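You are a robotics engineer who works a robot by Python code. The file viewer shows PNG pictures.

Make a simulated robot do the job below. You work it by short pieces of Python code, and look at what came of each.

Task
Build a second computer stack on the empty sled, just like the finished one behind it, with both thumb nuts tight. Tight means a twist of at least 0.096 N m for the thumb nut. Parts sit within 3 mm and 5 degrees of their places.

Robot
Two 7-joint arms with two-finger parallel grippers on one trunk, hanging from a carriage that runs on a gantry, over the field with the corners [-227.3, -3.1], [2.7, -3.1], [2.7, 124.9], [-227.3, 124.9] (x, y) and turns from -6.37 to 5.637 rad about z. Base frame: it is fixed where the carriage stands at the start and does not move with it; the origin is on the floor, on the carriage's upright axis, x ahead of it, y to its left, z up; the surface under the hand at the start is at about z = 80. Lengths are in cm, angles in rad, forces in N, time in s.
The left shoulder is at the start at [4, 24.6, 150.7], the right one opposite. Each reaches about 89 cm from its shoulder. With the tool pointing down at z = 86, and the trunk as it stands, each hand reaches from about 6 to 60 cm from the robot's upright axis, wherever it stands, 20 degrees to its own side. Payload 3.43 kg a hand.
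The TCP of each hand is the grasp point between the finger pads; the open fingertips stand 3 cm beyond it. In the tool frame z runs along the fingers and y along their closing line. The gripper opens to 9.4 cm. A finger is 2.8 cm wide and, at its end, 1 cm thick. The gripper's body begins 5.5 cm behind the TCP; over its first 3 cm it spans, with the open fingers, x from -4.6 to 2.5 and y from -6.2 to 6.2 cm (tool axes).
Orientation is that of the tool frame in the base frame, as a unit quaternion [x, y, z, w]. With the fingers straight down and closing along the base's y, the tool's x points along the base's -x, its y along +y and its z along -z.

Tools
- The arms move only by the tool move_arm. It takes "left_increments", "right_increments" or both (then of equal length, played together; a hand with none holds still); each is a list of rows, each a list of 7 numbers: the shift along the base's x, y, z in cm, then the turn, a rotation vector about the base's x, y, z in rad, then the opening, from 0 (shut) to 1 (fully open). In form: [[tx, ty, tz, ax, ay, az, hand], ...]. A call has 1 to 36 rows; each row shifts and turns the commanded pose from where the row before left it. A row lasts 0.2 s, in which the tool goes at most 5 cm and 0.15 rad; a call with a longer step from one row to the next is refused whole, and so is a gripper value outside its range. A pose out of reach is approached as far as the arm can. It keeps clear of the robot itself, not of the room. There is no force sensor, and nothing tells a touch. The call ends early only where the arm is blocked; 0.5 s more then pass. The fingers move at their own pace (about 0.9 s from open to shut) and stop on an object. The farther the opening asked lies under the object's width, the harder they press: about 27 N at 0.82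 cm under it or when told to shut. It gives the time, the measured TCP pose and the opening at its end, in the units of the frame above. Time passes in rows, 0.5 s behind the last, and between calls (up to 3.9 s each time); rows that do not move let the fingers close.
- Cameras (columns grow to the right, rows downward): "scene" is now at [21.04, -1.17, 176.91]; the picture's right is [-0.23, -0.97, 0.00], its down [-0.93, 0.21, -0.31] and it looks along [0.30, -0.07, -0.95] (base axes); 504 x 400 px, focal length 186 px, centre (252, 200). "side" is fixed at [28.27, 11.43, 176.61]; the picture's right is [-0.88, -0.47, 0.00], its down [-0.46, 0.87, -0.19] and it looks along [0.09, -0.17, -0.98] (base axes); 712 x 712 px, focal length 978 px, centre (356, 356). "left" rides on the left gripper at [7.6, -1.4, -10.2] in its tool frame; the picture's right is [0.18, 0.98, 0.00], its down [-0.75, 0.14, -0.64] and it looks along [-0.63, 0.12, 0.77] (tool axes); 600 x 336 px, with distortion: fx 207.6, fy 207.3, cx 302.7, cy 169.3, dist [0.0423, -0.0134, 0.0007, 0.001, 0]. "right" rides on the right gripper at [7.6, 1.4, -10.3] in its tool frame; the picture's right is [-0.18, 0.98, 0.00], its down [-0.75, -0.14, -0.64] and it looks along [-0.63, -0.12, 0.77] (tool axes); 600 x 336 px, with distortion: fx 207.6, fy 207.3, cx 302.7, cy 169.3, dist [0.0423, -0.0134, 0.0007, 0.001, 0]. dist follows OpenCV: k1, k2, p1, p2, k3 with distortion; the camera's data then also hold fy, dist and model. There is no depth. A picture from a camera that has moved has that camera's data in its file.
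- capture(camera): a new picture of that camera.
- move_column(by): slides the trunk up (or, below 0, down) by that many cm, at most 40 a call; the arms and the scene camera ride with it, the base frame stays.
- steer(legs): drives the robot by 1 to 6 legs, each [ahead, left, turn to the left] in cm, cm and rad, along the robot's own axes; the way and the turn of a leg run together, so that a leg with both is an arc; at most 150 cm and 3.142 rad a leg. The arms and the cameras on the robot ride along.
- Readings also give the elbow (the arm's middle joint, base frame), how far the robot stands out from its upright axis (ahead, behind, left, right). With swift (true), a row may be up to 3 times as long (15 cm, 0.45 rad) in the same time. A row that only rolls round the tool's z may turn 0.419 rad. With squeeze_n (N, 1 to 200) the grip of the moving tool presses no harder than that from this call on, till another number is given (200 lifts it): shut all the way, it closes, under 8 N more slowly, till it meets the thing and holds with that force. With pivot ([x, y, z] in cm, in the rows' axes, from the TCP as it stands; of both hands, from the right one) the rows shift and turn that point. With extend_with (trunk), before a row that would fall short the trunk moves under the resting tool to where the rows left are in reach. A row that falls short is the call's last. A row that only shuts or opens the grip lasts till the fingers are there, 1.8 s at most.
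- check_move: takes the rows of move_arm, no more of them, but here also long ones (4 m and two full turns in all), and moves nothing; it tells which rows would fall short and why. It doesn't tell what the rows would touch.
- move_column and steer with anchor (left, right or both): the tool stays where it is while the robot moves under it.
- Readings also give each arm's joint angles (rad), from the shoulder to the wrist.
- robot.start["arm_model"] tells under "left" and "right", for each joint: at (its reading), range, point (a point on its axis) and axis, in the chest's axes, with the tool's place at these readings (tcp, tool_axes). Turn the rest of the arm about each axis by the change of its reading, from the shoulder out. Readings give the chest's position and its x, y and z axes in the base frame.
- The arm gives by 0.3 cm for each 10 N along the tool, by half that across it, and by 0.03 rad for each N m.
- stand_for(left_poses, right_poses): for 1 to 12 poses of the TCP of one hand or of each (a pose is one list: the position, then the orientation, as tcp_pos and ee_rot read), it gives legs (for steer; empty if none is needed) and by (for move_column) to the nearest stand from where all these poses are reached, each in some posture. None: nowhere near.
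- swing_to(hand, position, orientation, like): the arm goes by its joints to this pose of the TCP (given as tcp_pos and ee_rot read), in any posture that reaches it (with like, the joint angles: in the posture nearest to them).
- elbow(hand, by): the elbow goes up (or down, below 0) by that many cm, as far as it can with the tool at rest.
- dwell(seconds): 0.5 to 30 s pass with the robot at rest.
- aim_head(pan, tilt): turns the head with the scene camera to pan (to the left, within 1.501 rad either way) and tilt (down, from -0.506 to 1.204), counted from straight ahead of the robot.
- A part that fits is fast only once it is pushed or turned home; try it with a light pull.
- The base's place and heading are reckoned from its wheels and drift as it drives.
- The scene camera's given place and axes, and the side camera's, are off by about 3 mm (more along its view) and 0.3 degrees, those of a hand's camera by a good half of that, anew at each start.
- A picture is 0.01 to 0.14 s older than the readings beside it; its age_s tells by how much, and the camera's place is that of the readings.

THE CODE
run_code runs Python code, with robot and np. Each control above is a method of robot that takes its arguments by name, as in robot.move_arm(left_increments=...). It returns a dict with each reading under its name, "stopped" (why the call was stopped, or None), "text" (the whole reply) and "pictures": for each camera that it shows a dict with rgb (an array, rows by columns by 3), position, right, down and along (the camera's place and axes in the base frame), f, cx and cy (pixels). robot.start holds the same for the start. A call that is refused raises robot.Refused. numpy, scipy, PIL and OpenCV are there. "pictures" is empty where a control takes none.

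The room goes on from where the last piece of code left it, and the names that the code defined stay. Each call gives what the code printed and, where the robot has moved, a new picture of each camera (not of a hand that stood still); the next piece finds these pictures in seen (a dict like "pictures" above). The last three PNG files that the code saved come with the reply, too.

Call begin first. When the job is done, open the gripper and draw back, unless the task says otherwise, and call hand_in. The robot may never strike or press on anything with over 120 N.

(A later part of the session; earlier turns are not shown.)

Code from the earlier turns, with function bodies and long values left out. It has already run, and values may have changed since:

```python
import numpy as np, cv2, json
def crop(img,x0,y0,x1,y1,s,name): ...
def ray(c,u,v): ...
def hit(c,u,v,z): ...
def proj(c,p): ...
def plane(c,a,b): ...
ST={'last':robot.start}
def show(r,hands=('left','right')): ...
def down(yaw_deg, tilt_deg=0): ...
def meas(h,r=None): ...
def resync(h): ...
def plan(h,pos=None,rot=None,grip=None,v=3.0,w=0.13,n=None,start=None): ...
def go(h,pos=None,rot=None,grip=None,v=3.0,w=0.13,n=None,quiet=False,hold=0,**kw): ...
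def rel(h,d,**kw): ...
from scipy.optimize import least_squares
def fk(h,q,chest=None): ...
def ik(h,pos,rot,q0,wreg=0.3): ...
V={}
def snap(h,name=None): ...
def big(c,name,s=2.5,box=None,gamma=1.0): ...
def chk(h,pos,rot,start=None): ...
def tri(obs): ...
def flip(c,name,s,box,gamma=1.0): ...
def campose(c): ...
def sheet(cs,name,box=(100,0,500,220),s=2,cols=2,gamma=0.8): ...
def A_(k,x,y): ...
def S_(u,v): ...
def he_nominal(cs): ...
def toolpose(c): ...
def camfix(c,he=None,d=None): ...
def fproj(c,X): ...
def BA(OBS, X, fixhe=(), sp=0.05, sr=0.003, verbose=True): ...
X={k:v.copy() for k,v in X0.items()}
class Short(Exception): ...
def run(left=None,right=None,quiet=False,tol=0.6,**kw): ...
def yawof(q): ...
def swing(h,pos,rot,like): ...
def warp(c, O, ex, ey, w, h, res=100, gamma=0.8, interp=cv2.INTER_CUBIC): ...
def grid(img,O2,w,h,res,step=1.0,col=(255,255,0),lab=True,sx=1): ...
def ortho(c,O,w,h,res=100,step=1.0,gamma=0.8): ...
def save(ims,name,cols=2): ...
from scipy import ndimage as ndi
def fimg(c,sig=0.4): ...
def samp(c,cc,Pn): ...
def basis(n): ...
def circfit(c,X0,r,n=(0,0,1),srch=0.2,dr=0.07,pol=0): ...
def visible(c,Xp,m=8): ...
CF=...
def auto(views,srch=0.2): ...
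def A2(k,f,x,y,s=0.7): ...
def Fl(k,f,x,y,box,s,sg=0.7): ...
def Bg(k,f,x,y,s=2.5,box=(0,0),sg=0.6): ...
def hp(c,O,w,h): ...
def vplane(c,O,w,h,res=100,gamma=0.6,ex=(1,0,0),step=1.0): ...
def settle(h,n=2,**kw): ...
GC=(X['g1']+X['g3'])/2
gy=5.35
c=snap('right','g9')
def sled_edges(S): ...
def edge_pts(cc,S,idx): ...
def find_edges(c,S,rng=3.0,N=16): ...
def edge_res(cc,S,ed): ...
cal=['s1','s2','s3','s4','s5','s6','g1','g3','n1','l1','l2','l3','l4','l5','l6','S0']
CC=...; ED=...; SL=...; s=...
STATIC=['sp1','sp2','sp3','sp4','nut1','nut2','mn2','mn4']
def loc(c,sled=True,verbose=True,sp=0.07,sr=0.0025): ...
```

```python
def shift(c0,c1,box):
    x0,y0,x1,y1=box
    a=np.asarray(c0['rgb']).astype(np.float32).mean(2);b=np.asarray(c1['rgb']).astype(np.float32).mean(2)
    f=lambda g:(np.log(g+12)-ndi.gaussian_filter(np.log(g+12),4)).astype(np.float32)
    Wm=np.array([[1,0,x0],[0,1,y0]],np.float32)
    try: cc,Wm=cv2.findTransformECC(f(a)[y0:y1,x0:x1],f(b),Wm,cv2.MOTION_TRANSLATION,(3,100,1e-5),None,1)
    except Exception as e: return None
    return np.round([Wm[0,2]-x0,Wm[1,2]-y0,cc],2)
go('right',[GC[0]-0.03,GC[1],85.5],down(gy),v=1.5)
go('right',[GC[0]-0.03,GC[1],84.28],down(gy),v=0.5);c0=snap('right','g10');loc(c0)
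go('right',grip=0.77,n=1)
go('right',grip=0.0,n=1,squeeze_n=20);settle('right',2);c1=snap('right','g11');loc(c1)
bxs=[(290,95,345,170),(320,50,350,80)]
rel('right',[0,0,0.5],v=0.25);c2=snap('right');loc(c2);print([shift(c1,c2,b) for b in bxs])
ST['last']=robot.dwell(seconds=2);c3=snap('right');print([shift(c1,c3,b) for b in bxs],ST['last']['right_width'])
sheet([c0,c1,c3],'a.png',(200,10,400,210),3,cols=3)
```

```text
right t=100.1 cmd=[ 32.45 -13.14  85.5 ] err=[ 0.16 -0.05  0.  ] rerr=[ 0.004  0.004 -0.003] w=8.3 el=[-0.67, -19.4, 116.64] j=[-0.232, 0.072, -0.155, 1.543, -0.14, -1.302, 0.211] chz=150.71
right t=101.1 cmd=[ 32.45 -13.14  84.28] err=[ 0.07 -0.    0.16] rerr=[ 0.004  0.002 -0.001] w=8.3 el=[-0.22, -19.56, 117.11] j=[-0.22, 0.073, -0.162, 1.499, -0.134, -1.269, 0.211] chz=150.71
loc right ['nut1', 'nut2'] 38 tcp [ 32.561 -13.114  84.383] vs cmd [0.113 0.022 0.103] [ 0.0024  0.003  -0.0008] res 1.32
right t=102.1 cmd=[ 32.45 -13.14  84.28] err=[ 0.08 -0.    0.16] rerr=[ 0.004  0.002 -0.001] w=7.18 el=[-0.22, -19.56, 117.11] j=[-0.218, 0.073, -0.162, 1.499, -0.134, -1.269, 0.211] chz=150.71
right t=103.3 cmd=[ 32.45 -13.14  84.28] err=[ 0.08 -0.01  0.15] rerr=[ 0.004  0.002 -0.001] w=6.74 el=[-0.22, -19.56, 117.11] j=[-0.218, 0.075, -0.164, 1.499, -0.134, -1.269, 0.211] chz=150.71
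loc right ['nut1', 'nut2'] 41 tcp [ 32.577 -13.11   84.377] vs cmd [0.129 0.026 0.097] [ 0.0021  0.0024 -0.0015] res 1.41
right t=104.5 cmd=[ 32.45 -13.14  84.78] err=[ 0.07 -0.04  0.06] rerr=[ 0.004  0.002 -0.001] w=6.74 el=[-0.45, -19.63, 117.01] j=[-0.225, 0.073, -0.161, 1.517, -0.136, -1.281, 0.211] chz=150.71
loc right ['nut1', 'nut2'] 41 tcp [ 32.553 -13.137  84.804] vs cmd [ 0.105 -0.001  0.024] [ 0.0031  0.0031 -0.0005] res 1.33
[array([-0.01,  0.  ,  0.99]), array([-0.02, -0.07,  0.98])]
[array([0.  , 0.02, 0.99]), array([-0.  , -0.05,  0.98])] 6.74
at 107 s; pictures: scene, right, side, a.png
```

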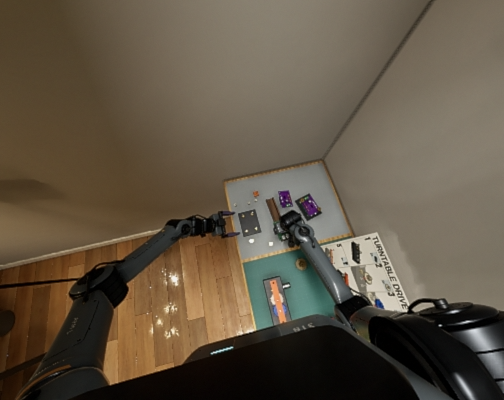

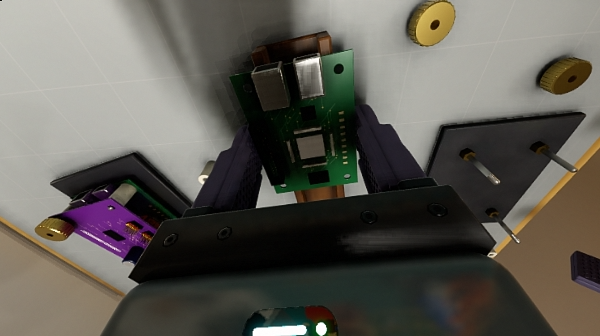

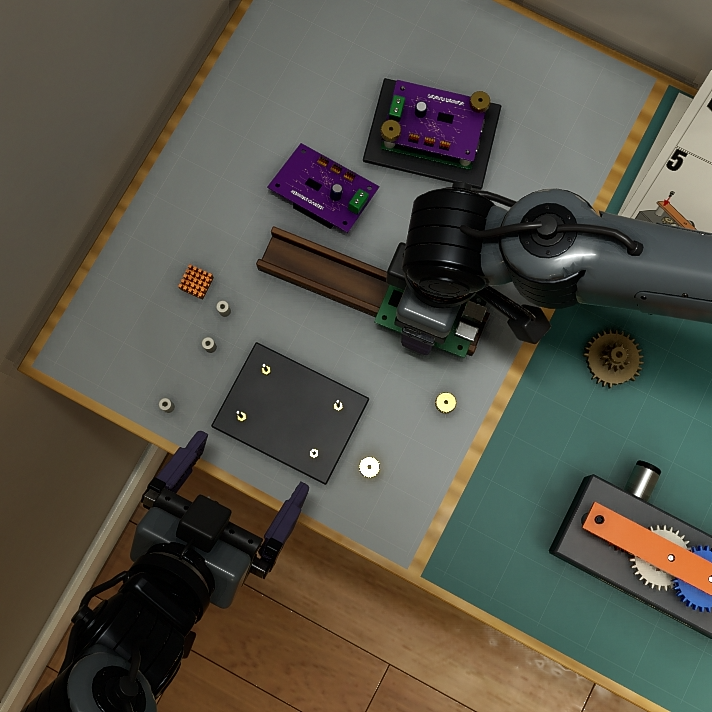

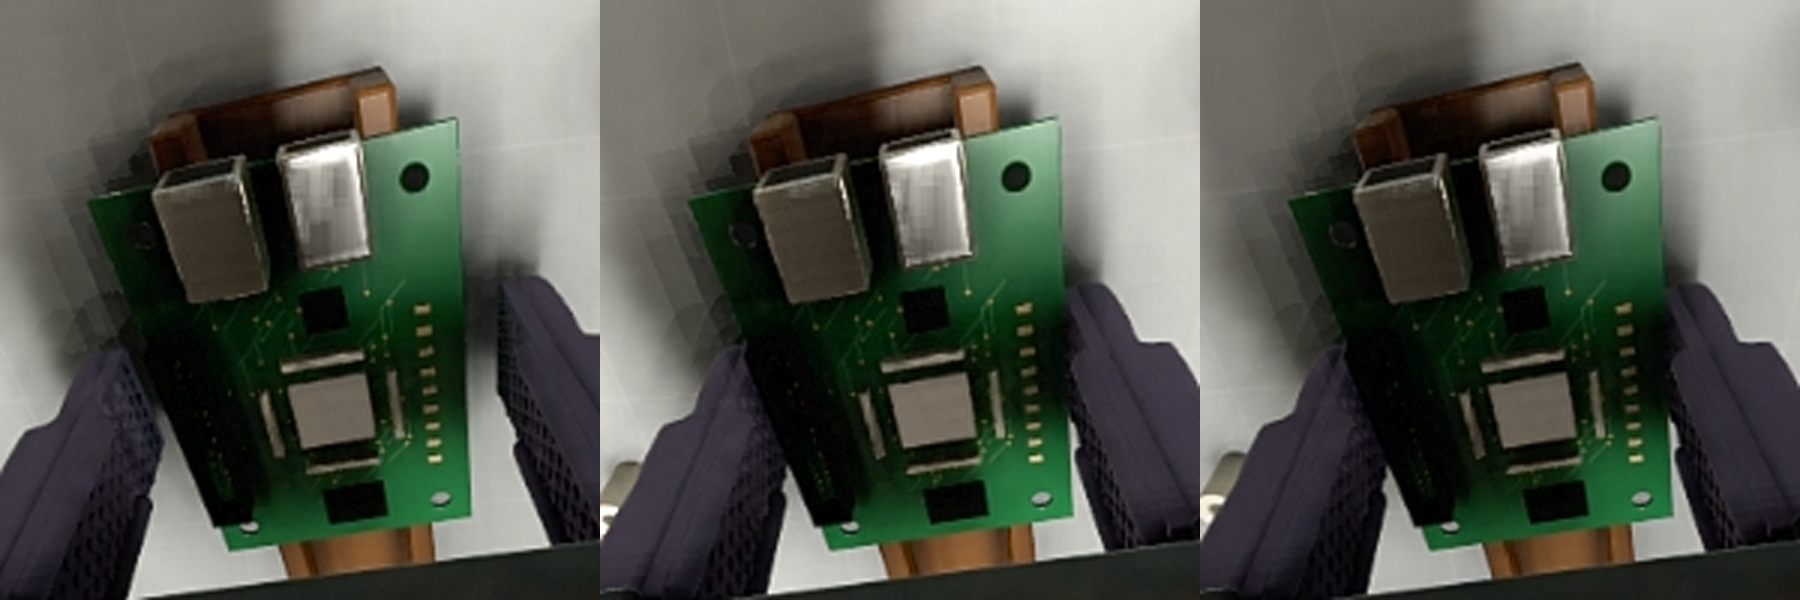

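```python
c1=V['g11'];tp,tq=camfix(c1)['tool']
H={}
for k,z in (('g1',82.18),('g3',82.26),('g4',82.18)):
    Xf,uv,sc=circfit(c1,X[k]*[1,1,0]+[0,0,z],0.25,srch=0.3);H[k]=tq.inv().apply(Xf*[1,1,0]+[0,0,82.26]-tp);print(k,(Xf-X[k]).round(3),H[k].round(3))
rel('right',[0,0,1.0],v=0.25);c2=snap('right');print([shift(c1,c2,b) for b in bxs])
rel('right',[0,0,2.7],v=0.45);c2=snap('right');print([shift(c1,c2,b) for b in bxs])
save([grid(warp(c1,tp+tq.apply([0,0,H['g3'][2]]),tq.apply([-1,0,0]),tq.apply([0,1,0]),11,8.5,110,0.6),[0,0],11,8.5,110,step=0.4,lab=False)],'a.png',1)
```

```text
g1 [ 0.1    0.075 -0.034] [-4.015 -2.545  2.102]
g3 [ 0.03   0.025 -0.014] [4.069 2.589 2.132]
g4 [ 0.04   0.09  -0.074] [-3.943  2.66   2.114]
right t=107.6 cmd=[ 32.45 -13.14  85.78] err=[ 0.15 -0.02  0.04] rerr=[ 0.004  0.002 -0.001] w=6.74 el=[-0.95, -19.52, 116.97] j=[-0.236, 0.072, -0.154, 1.555, -0.141, -1.309, 0.211] chz=150.71
[array([-0.02,  0.02,  0.99]), array([-0.03, -0.12,  0.81])]
right t=109.1 cmd=[ 32.45 -13.14  88.48] err=[ 0.03 -0.    0.12] rerr=[ 0.004  0.002 -0.001] w=6.74 el=[-1.79, -19.03, 117.14] j=[-0.264, 0.063, -0.134, 1.656, -0.154, -1.386, 0.206] chz=150.71
[array([-0.03,  0.03,  0.99]), array([0.41, 0.36, 0.48])]
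at 109 s; pictures: scene, right, side, a.png
```

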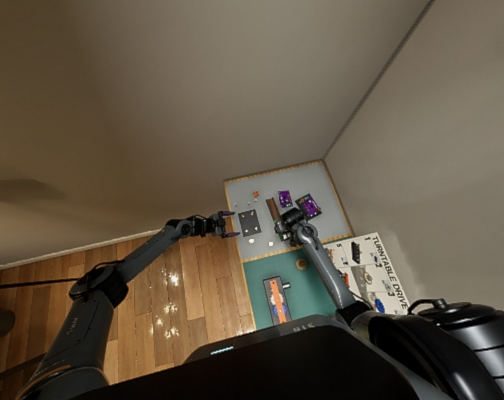

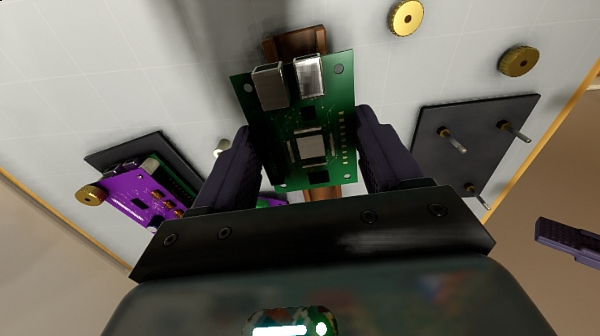

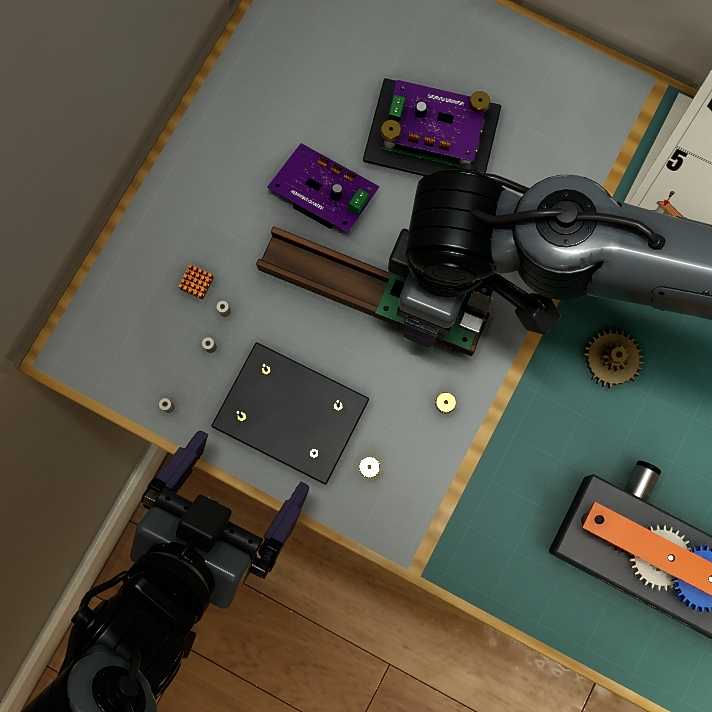

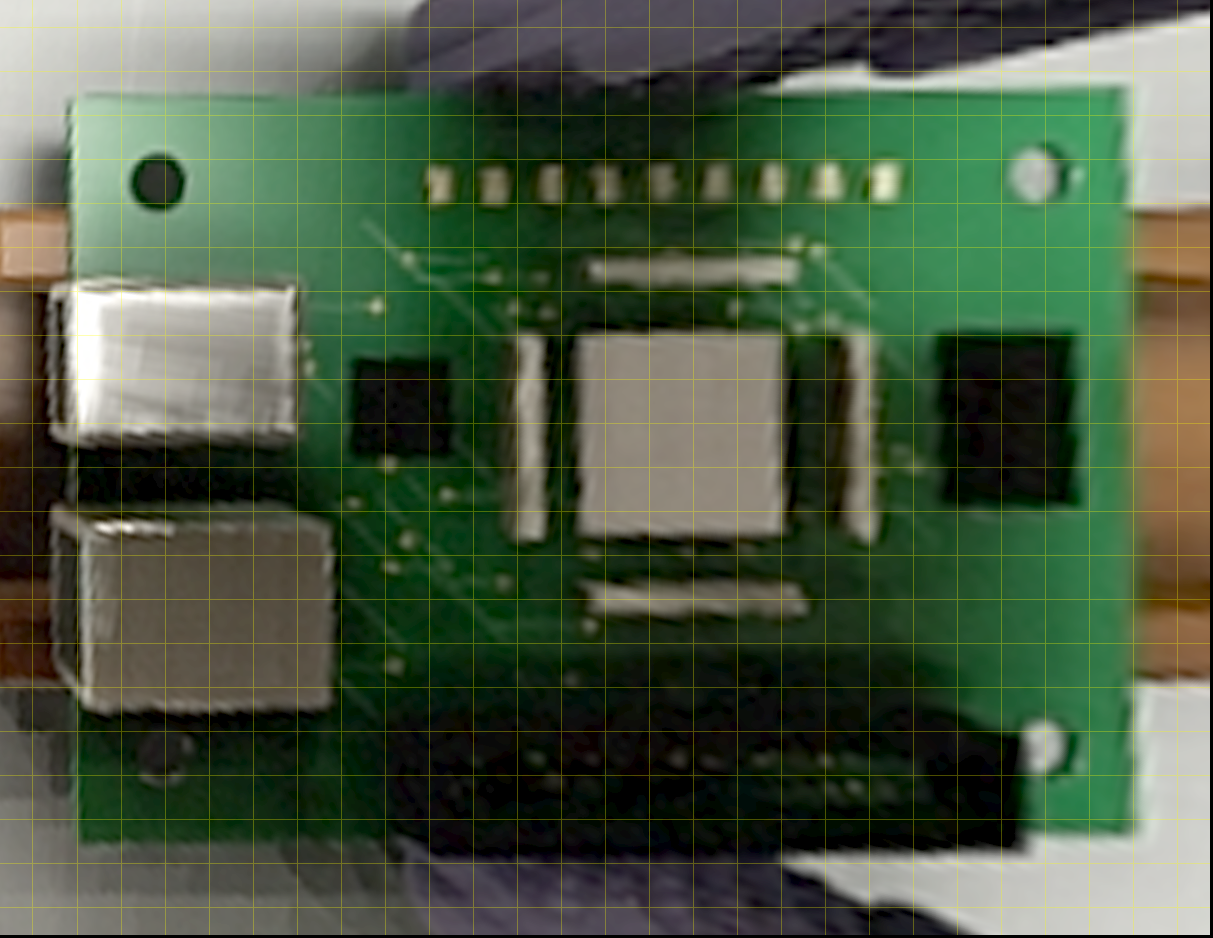

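```python
go('left',[40.2,13.5,86.5],down(271.5,50))
TG=np.array([40.162,2.288]);TY=0.76
go('right',[*TG,88.5],down(TY),v=1.5,w=0.03)
go('right',[*TG,87.3],down(TY),v=0.4,hold=1)
c=snap('right','h1');l=snap('left','h1l');print([shift(V['g11'],c,b) for b in bxs])
loc(l)
big(c,'a.png',6,(210,30,390,210),0.6);flip(l,'b.png',8,(210,50,390,170),0.6)
```

```text
left t=109.8 cmd=[40.2 13.5 86.5] err=[ 0.11  0.2  -0.12] rerr=[-0.007  0.002 -0.008] w=9.39 el=[22.64, 44.36, 125.34] j=[0.632, 0.475, -1.518, 1.028, -0.463, 0.377, 0.337] chz=150.71
right t=112.6 cmd=[40.16  2.29 88.5 ] err=[-0.06  0.11 -0.07] rerr=[ 0.    -0.002 -0.003] w=6.74 el=[9.33, -14.18, 117.21] j=[0.079, -0.058, -0.503, 1.288, 0.068, -1.381, 0.429] chz=150.71
right t=113.8 cmd=[40.16  2.29 87.3 ] err=[-0.07  0.04 -0.  ] rerr=[ 0.002 -0.002 -0.003] w=6.74 el=[9.78, -14.01, 117.2] j=[0.087, -0.063, -0.497, 1.241, 0.065, -1.344, 0.428] chz=150.71
[array([0.03, 0.08, 0.94]), array([ 0.29, -0.27,  0.77])]
loc left [] 64 tcp [40.237 13.136 86.731] vs cmd [ 0.037 -0.364  0.231] [ 0.0178  0.0013 -0.0047] res 1.36
at 114 s; pictures: scene, right, left, side, a.png, b.png
```

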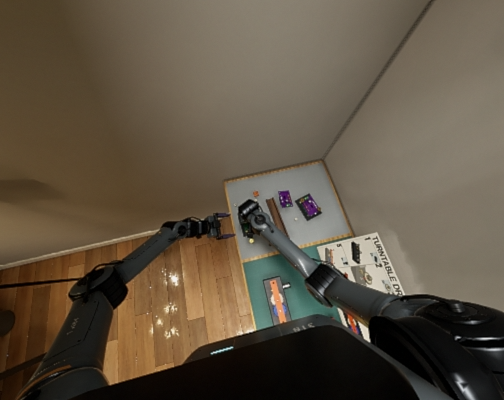

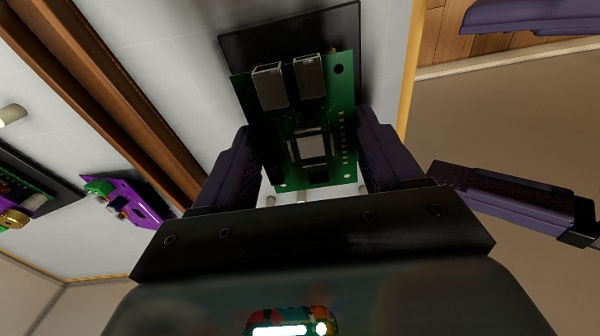

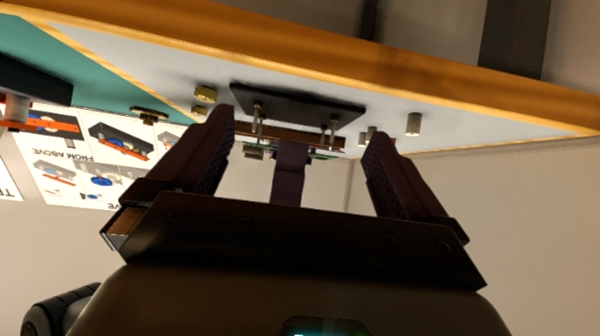

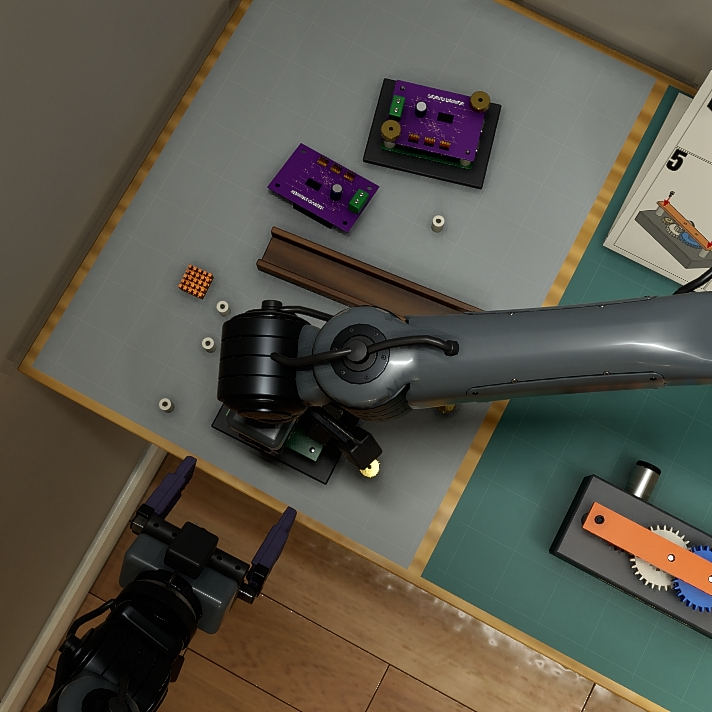

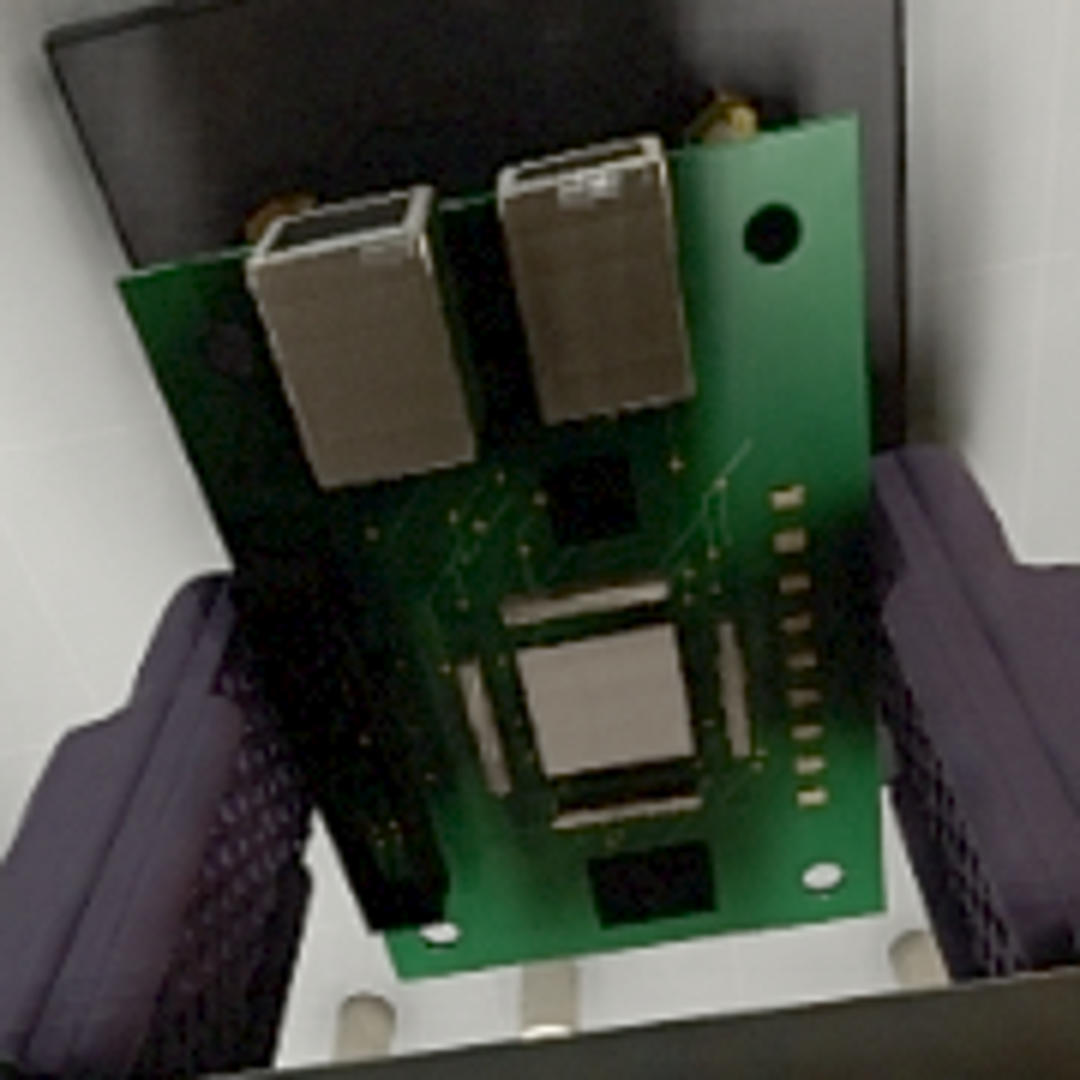

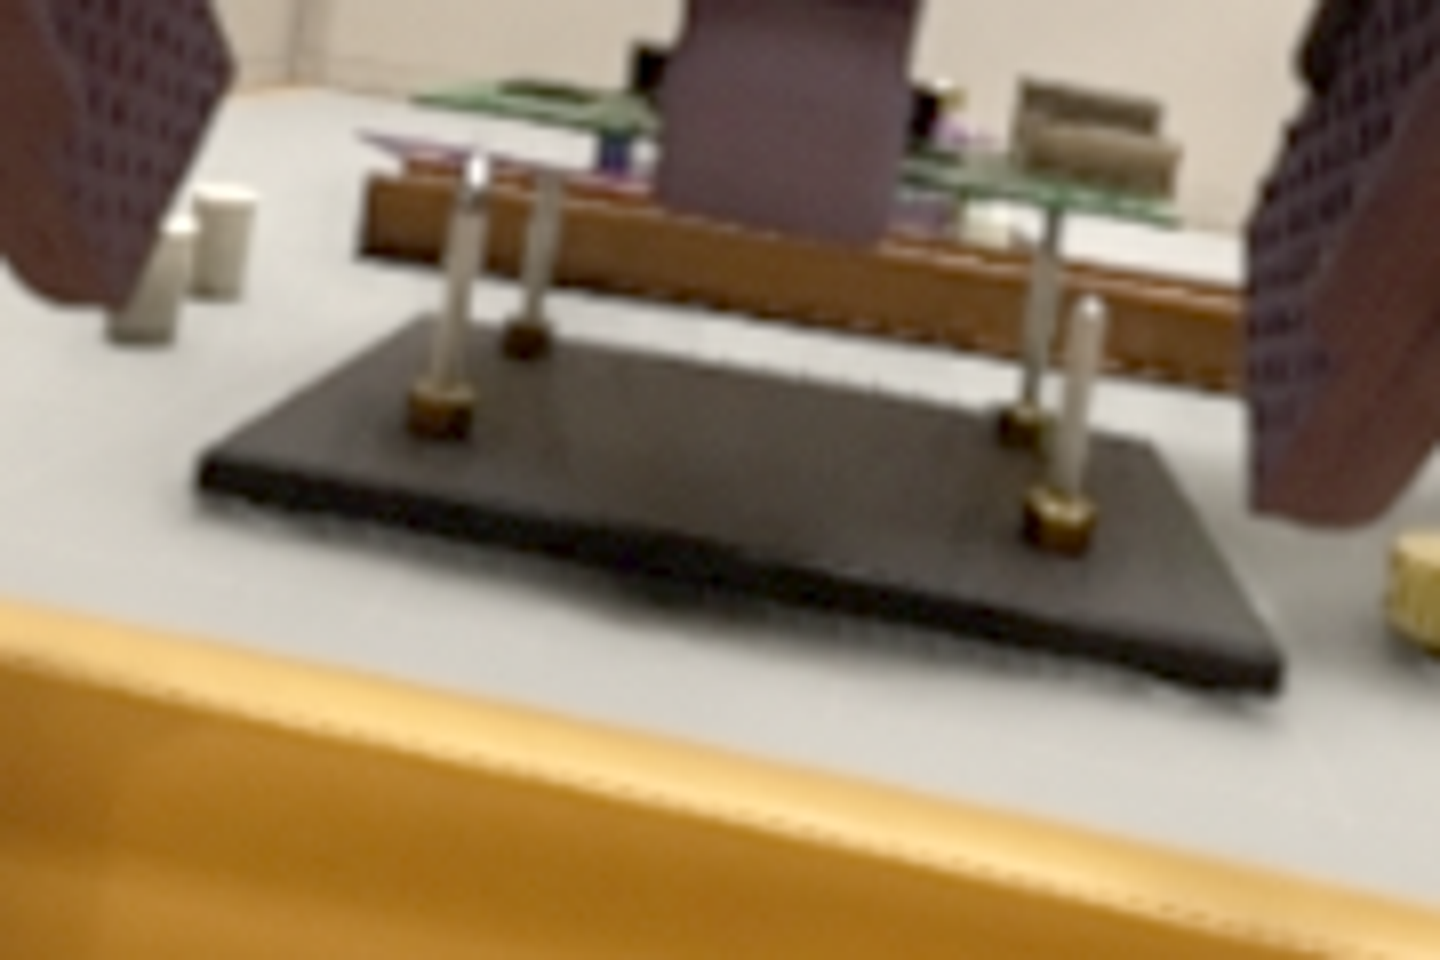

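```python
def stud(k,z=None):
    c,s=np.cos(SL['yaw']),np.sin(SL['yaw']);a,b={'1':(1,-1),'2':(-1,-1),'3':(-1,1),'4':(1,1)}[str(k)]
    zz=z if z is not None else (84.5 if str(k) in '24' else 83.95)
    return np.array([SL['x']-0.005+c*4*a-s*2.6*b,SL['y']-0.005+s*4*a+c*2.6*b,zz])
H['g2']=H['g1']+H['g3']-H['g4']
def holes_err(c,H,pre='g'):
    tp,tq=loc(c)
    for k in '1234':
        w=tp+tq.apply(H[pre+k]);print(k,'hole-stud',(w-stud(k)).round(3))
c=V['h1'];holes_err(c,H)
ed=find_edges(c,SL);print([(e[0],round(e[1],2),round(float(r),2)) for e,r in zip(ed,edge_res(camfix(c),SL,ed))])
s=snap('side');l=V['h1l'];l.pop('d')
save([ortho(s,stud(3,85.1),3,3,200,0.5),vplane(l,stud(3,84)+[0,0,0],3,3,200,step=.5),vplane(l,stud(4,84)+[0,0,0],3,3,200,step=.5),vplane(l,[40.14,5.7,84],12,4,50,step=1)],'a.png')
print(stud(3),stud(4))
```

```text
loc right [] 24 tcp [40.168  2.386 87.189] vs cmd [ 0.006  0.098 -0.111] [ 0.002  -0.0015  0.0006] res 1.74
1 hole-stud [0.03  0.099 1.138]
2 hole-stud [0.018 0.1   0.558]
3 hole-stud [-0.008  0.105  1.106]
4 hole-stud [0.004 0.104 0.586]
[(1, np.float64(-0.92), -0.15), (1, np.float64(-0.8), -0.05), (1, np.float64(-0.67), 0.17), (1, np.float64(-0.43), 0.27), (1, np.float64(-0.18), 0.33), (1, np.float64(-0.06), -0.12), (1, np.float64(0.06), -0.04), (1, np.float64(0.18), -0.17), (1, np.float64(0.43), -0.02), (1, np.float64(0.55), -0.31), (2, np.float64(-0.92), -0.09), (2, np.float64(-0.8), 0.01), (2, np.float64(-0.67), -0.03), (2, np.float64(-0.55), 0.0), (2, np.float64(-0.43), 0.0), (2, np.float64(-0.31), -0.19), (2, np.float64(-0.18), -0.11), (3, np.float64(-0.92), 1.0), (3, np.float64(-0.8), 0.97), (3, np.float64(-0.67), 0.85), (3, np.float64(-0.31), -2.16), (3, np.float64(-0.18), -2.06), (3, np.float64(-0.06), -2.02), (3, np.float64(0.8), -3.65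), (3, np.float64(0.92), -3.61)]
[36.07517608  4.81800011 83.95      ] [44.07310149  5.00017904 84.5       ]
at 114 s; pictures: a.png
```

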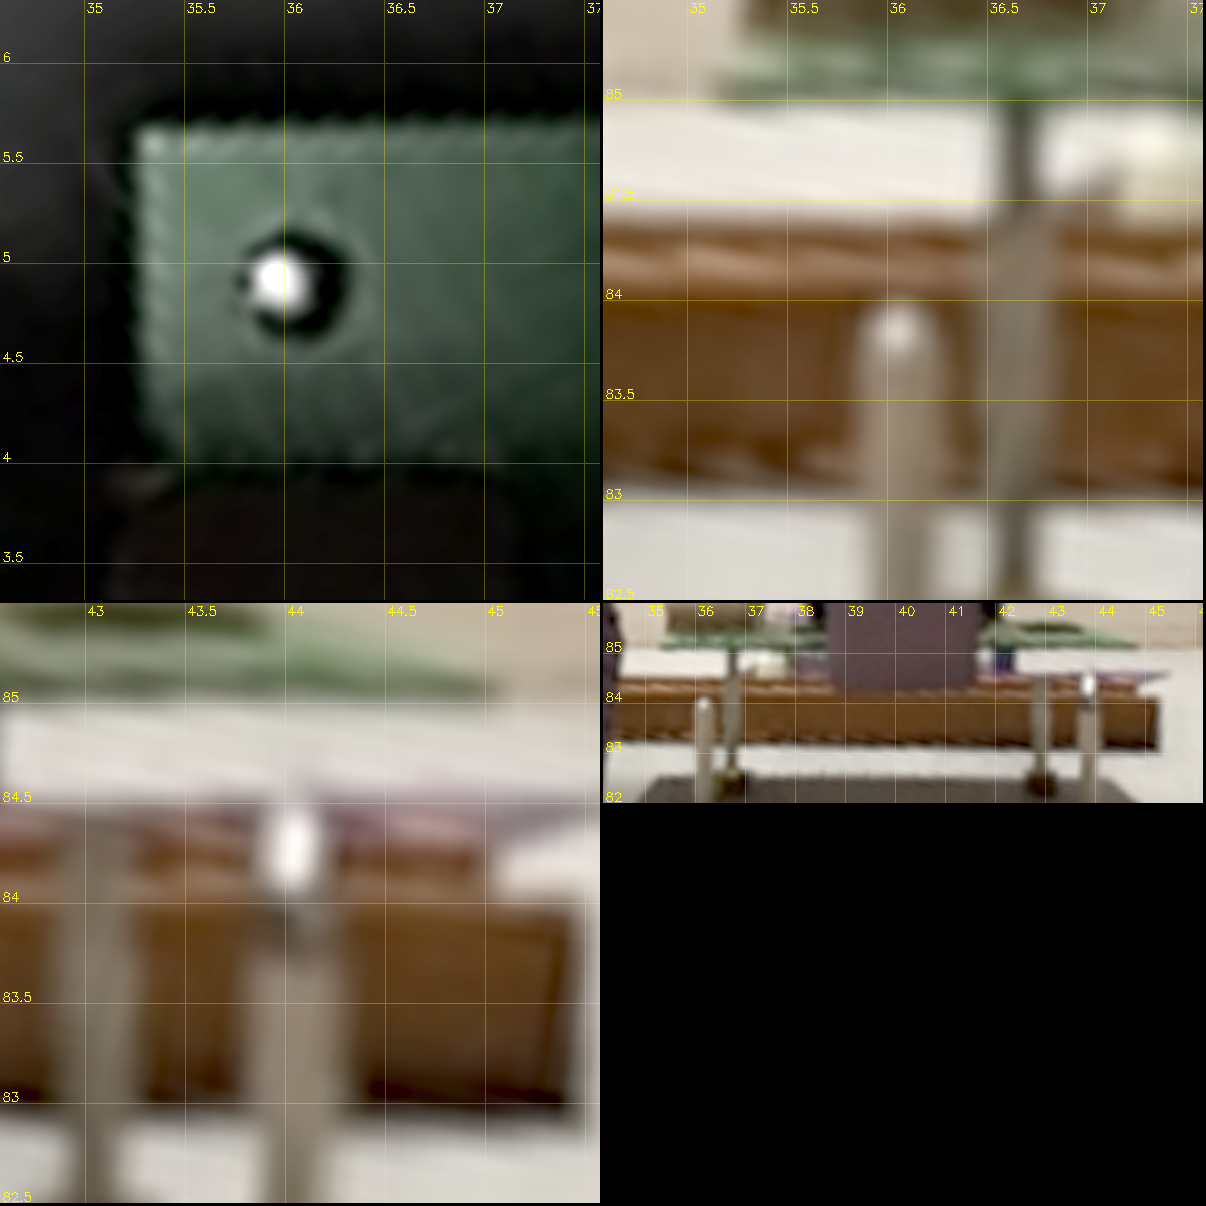

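```python
TG=TG+[0.01,-0.085]
go('right',[*TG,86.9],down(TY),v=0.2)
c=snap('right');holes_err(c,H);s=snap('side')
t=[ortho(s,stud(3,84.75),2,2,200,0.5)]
Xf,uv,sc=circfit(s,stud(3,84.75),0.27,pol=1);print('side',Xf-stud(3))
save(t,'a.png',1)
```

```text
right t=114.6 cmd=[40.17  2.2  86.9 ] err=[-0.    0.06  0.02] rerr=[ 0.002 -0.002 -0.003] w=6.74 el=[9.78, -14.01, 117.2] j=[0.087, -0.065, -0.496, 1.229, 0.063, -1.333, 0.428] chz=150.71
loc right [] 29 tcp [40.147  2.299 86.779] vs cmd [-0.025  0.096 -0.121] [ 0.0026 -0.0009  0.0012] res 1.96
1 hole-stud [0.009 0.016 0.724]
2 hole-stud [-0.003  0.012  0.149]
3 hole-stud [-0.032  0.016  0.7  ]
4 hole-stud [-0.02   0.021  0.175]
side [-0.065  0.04   0.8  ]
at 115 s; pictures: scene, right, side, a.png
```

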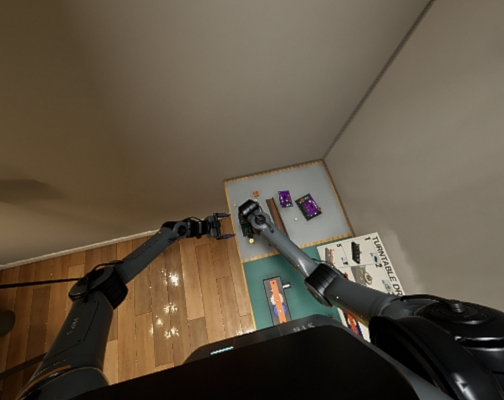

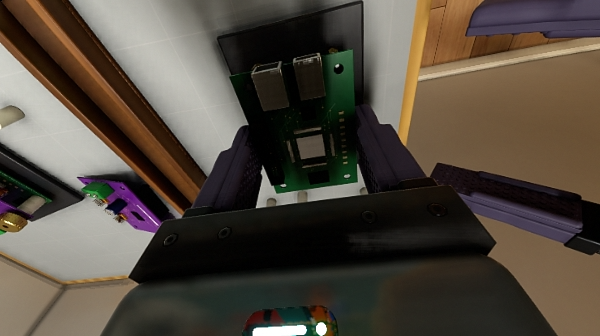

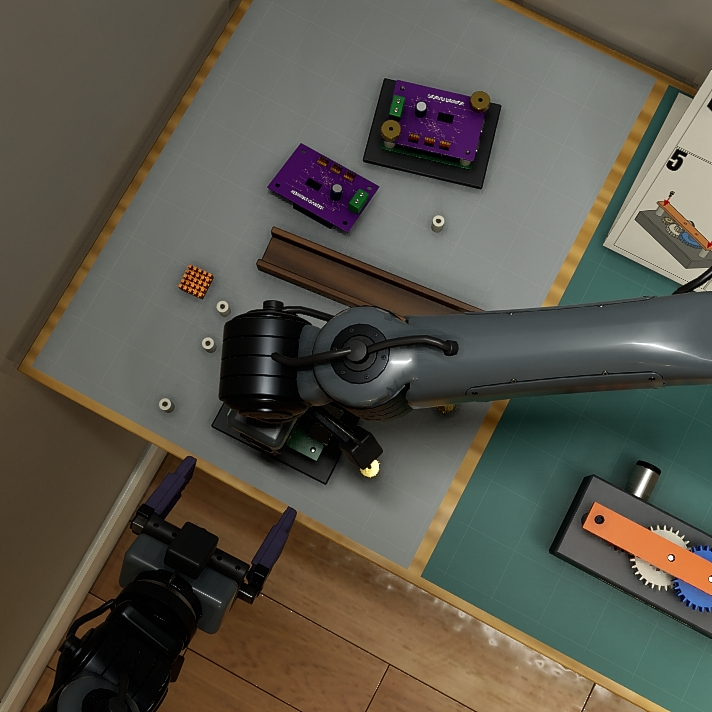

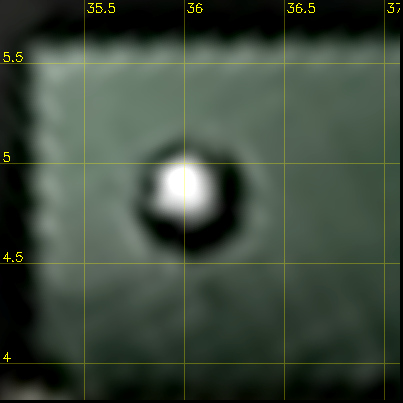

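```python
TG=TG+[0.025,-0.015]
ref=snap('right');bx2=[(290,120,345,175),(255,60,325,105)]
for z in [86.6,86.3,86.0,85.6]:
    go('right',[*TG,z],down(TY),v=0.15);c=snap('right');sh=[shift(ref,c,b) for b in bx2];print(sh)
    if max(abs(sh[0][:2]).max(),abs(sh[1][:2]).max())>0.6: break
l=snap('left');big(c,'a.png',5,(210,30,390,210),0.6);flip(l,'b.png',8,(210,50,390,170),0.6)
```

```text
right t=115.6 cmd=[40.2   2.19 86.6 ] err=[-0.04  0.09 -0.05] rerr=[ 0.002 -0.002 -0.003] w=6.74 el=[9.85, -14.01, 117.17] j=[0.093, -0.066, -0.492, 1.211, 0.061, -1.321, 0.426] chz=150.71
[array([-0.01,  0.01,  0.99]), array([0.01, 0.01, 0.98])]
right t=116.4 cmd=[40.2   2.19 86.3 ] err=[0.04 0.07 0.12] rerr=[ 0.002 -0.002 -0.003] w=6.74 el=[9.9, -13.89, 117.43] j=[0.096, -0.068, -0.492, 1.201, 0.061, -1.314, 0.426] chz=150.71
[array([-0.01, -0.01,  0.99]), array([0.05, 0.04, 0.98])]
right t=117.1 cmd=[40.2   2.19 86.  ] err=[-0.02  0.05  0.08] rerr=[ 0.002 -0.002 -0.003] w=6.74 el=[10.19, -13.5, 117.24] j=[0.099, -0.072, -0.49, 1.185, 0.061, -1.302, 0.426] chz=150.71
[array([-0.01, -0.  ,  0.99]), array([0.04, 0.09, 0.97])]
right t=118.0 cmd=[40.2   2.19 85.6 ] err=[-0.12  0.08  0.  ] rerr=[ 0.002 -0.002 -0.003] w=6.74 el=[10.3, -13.74, 117.56] j=[0.103, -0.073, -0.49, 1.168, 0.061, -1.29, 0.426] chz=150.71
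[array([ 0.02, -0.  ,  0.99]), array([0.15, 0.05, 0.95])]
at 118 s; pictures: scene, right, side, a.png, b.png
```

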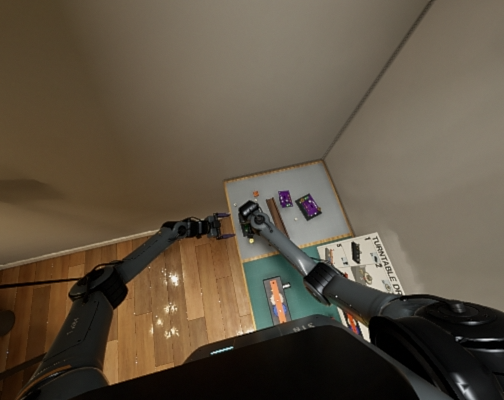

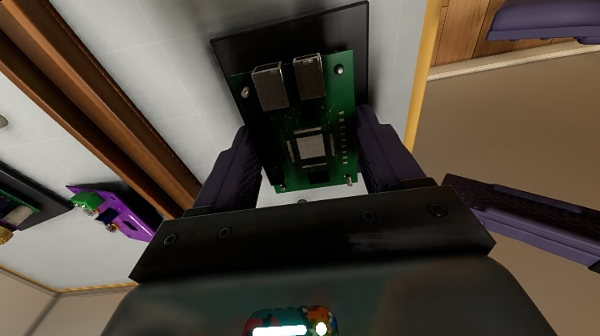

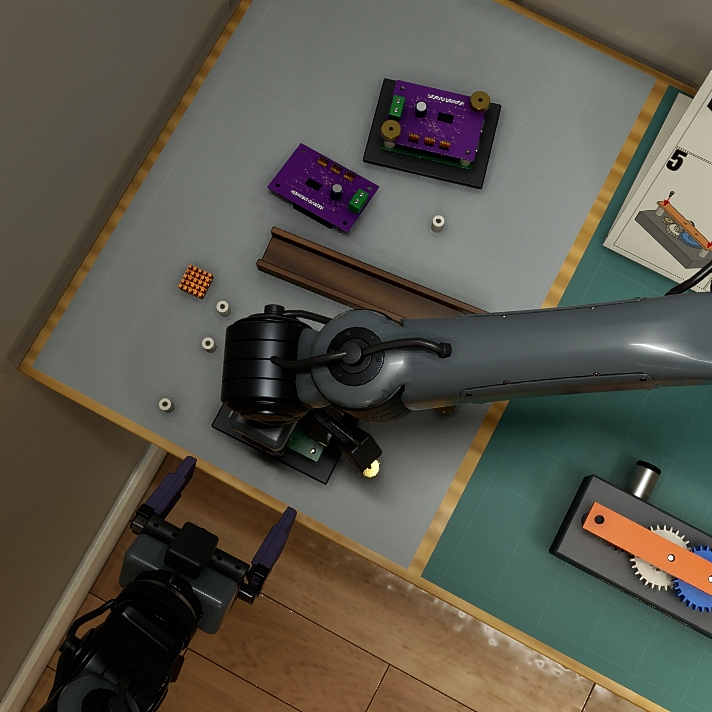

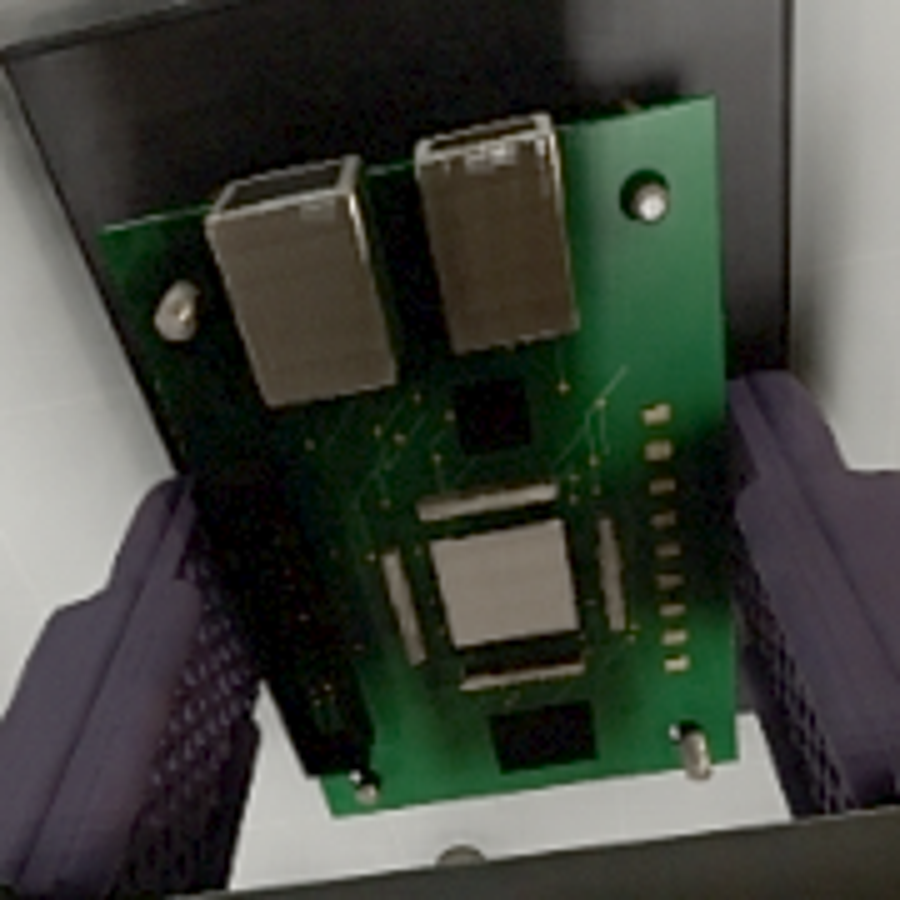

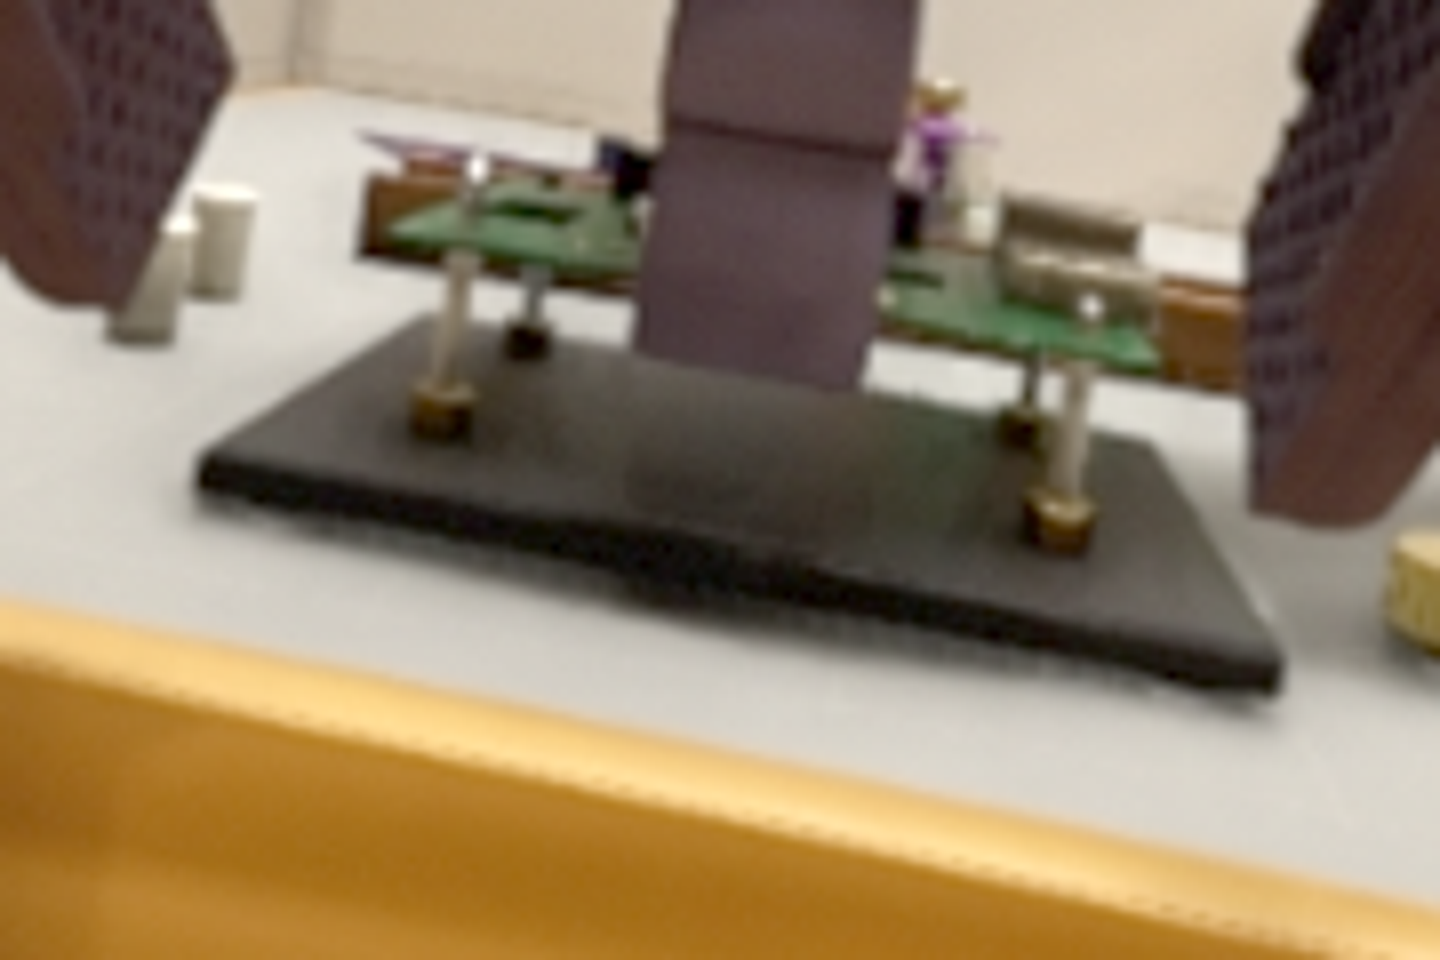

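```python
for z in [85.0,84.4,83.82]:
    go('right',[*TG,z],down(TY),v=0.2);c=snap('right');sh=[shift(ref,c,b) for b in bx2];print(sh)
l0=snap('left')
go('right',grip=0.85,n=1)
go('right',[*TG,90],down(TY),v=1.5)
c=snap('right','h2');l=snap('left')
save([vplane(l0,[40.14,5.7,82.5],13,5,100,step=1),vplane(l,[40.14,5.7,82.5],13,5,100,step=1)],'a.png',1)
```

```text
right t=118.9 cmd=[40.2   2.19 85.  ] err=[-0.08  0.09 -0.05] rerr=[ 0.002 -0.002 -0.003] w=6.74 el=[10.6, -13.54, 117.69] j=[0.11, -0.079, -0.487, 1.141, 0.059, -1.271, 0.426] chz=150.71
[array([-0.  , -0.02,  0.99]), array([0.18, 0.1 , 0.94])]
right t=119.8 cmd=[40.2   2.19 84.4 ] err=[-0.02  0.02  0.  ] rerr=[ 0.002 -0.002 -0.003] w=6.74 el=[10.68, -13.06, 117.63] j=[0.115, -0.082, -0.485, 1.114, 0.059, -1.251, 0.426] chz=150.71
[array([-0.  , -0.01,  0.99]), array([0.18, 0.2 , 0.92])]
right t=120.7 cmd=[40.2   2.19 83.82] err=[-0.15  0.07  0.05] rerr=[ 0.002 -0.002 -0.003] w=6.74 el=[10.95, -13.44, 117.96] j=[0.124, -0.087, -0.483, 1.084, 0.058, -1.23, 0.426] chz=150.71
[array([-0.01, -0.02,  0.99]), array([0.25, 0.26, 0.89])]
right t=121.5 cmd=[40.2   2.19 83.82] err=[-0.15  0.07  0.06] rerr=[ 0.002 -0.002 -0.003] w=8.01 el=[10.95, -13.44, 117.96] j=[0.124, -0.087, -0.483, 1.084, 0.058, -1.23, 0.426] chz=150.71
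right t=122.9 cmd=[40.2   2.19 90.  ] err=[0.02 0.13 0.07] rerr=[ 0.002 -0.002 -0.003] w=8.01 el=[9.01, -14.54, 117.06] j=[0.066, -0.049, -0.503, 1.349, 0.073, -1.428, 0.422] chz=150.71
at 123 s; pictures: scene, right, side, a.png
```

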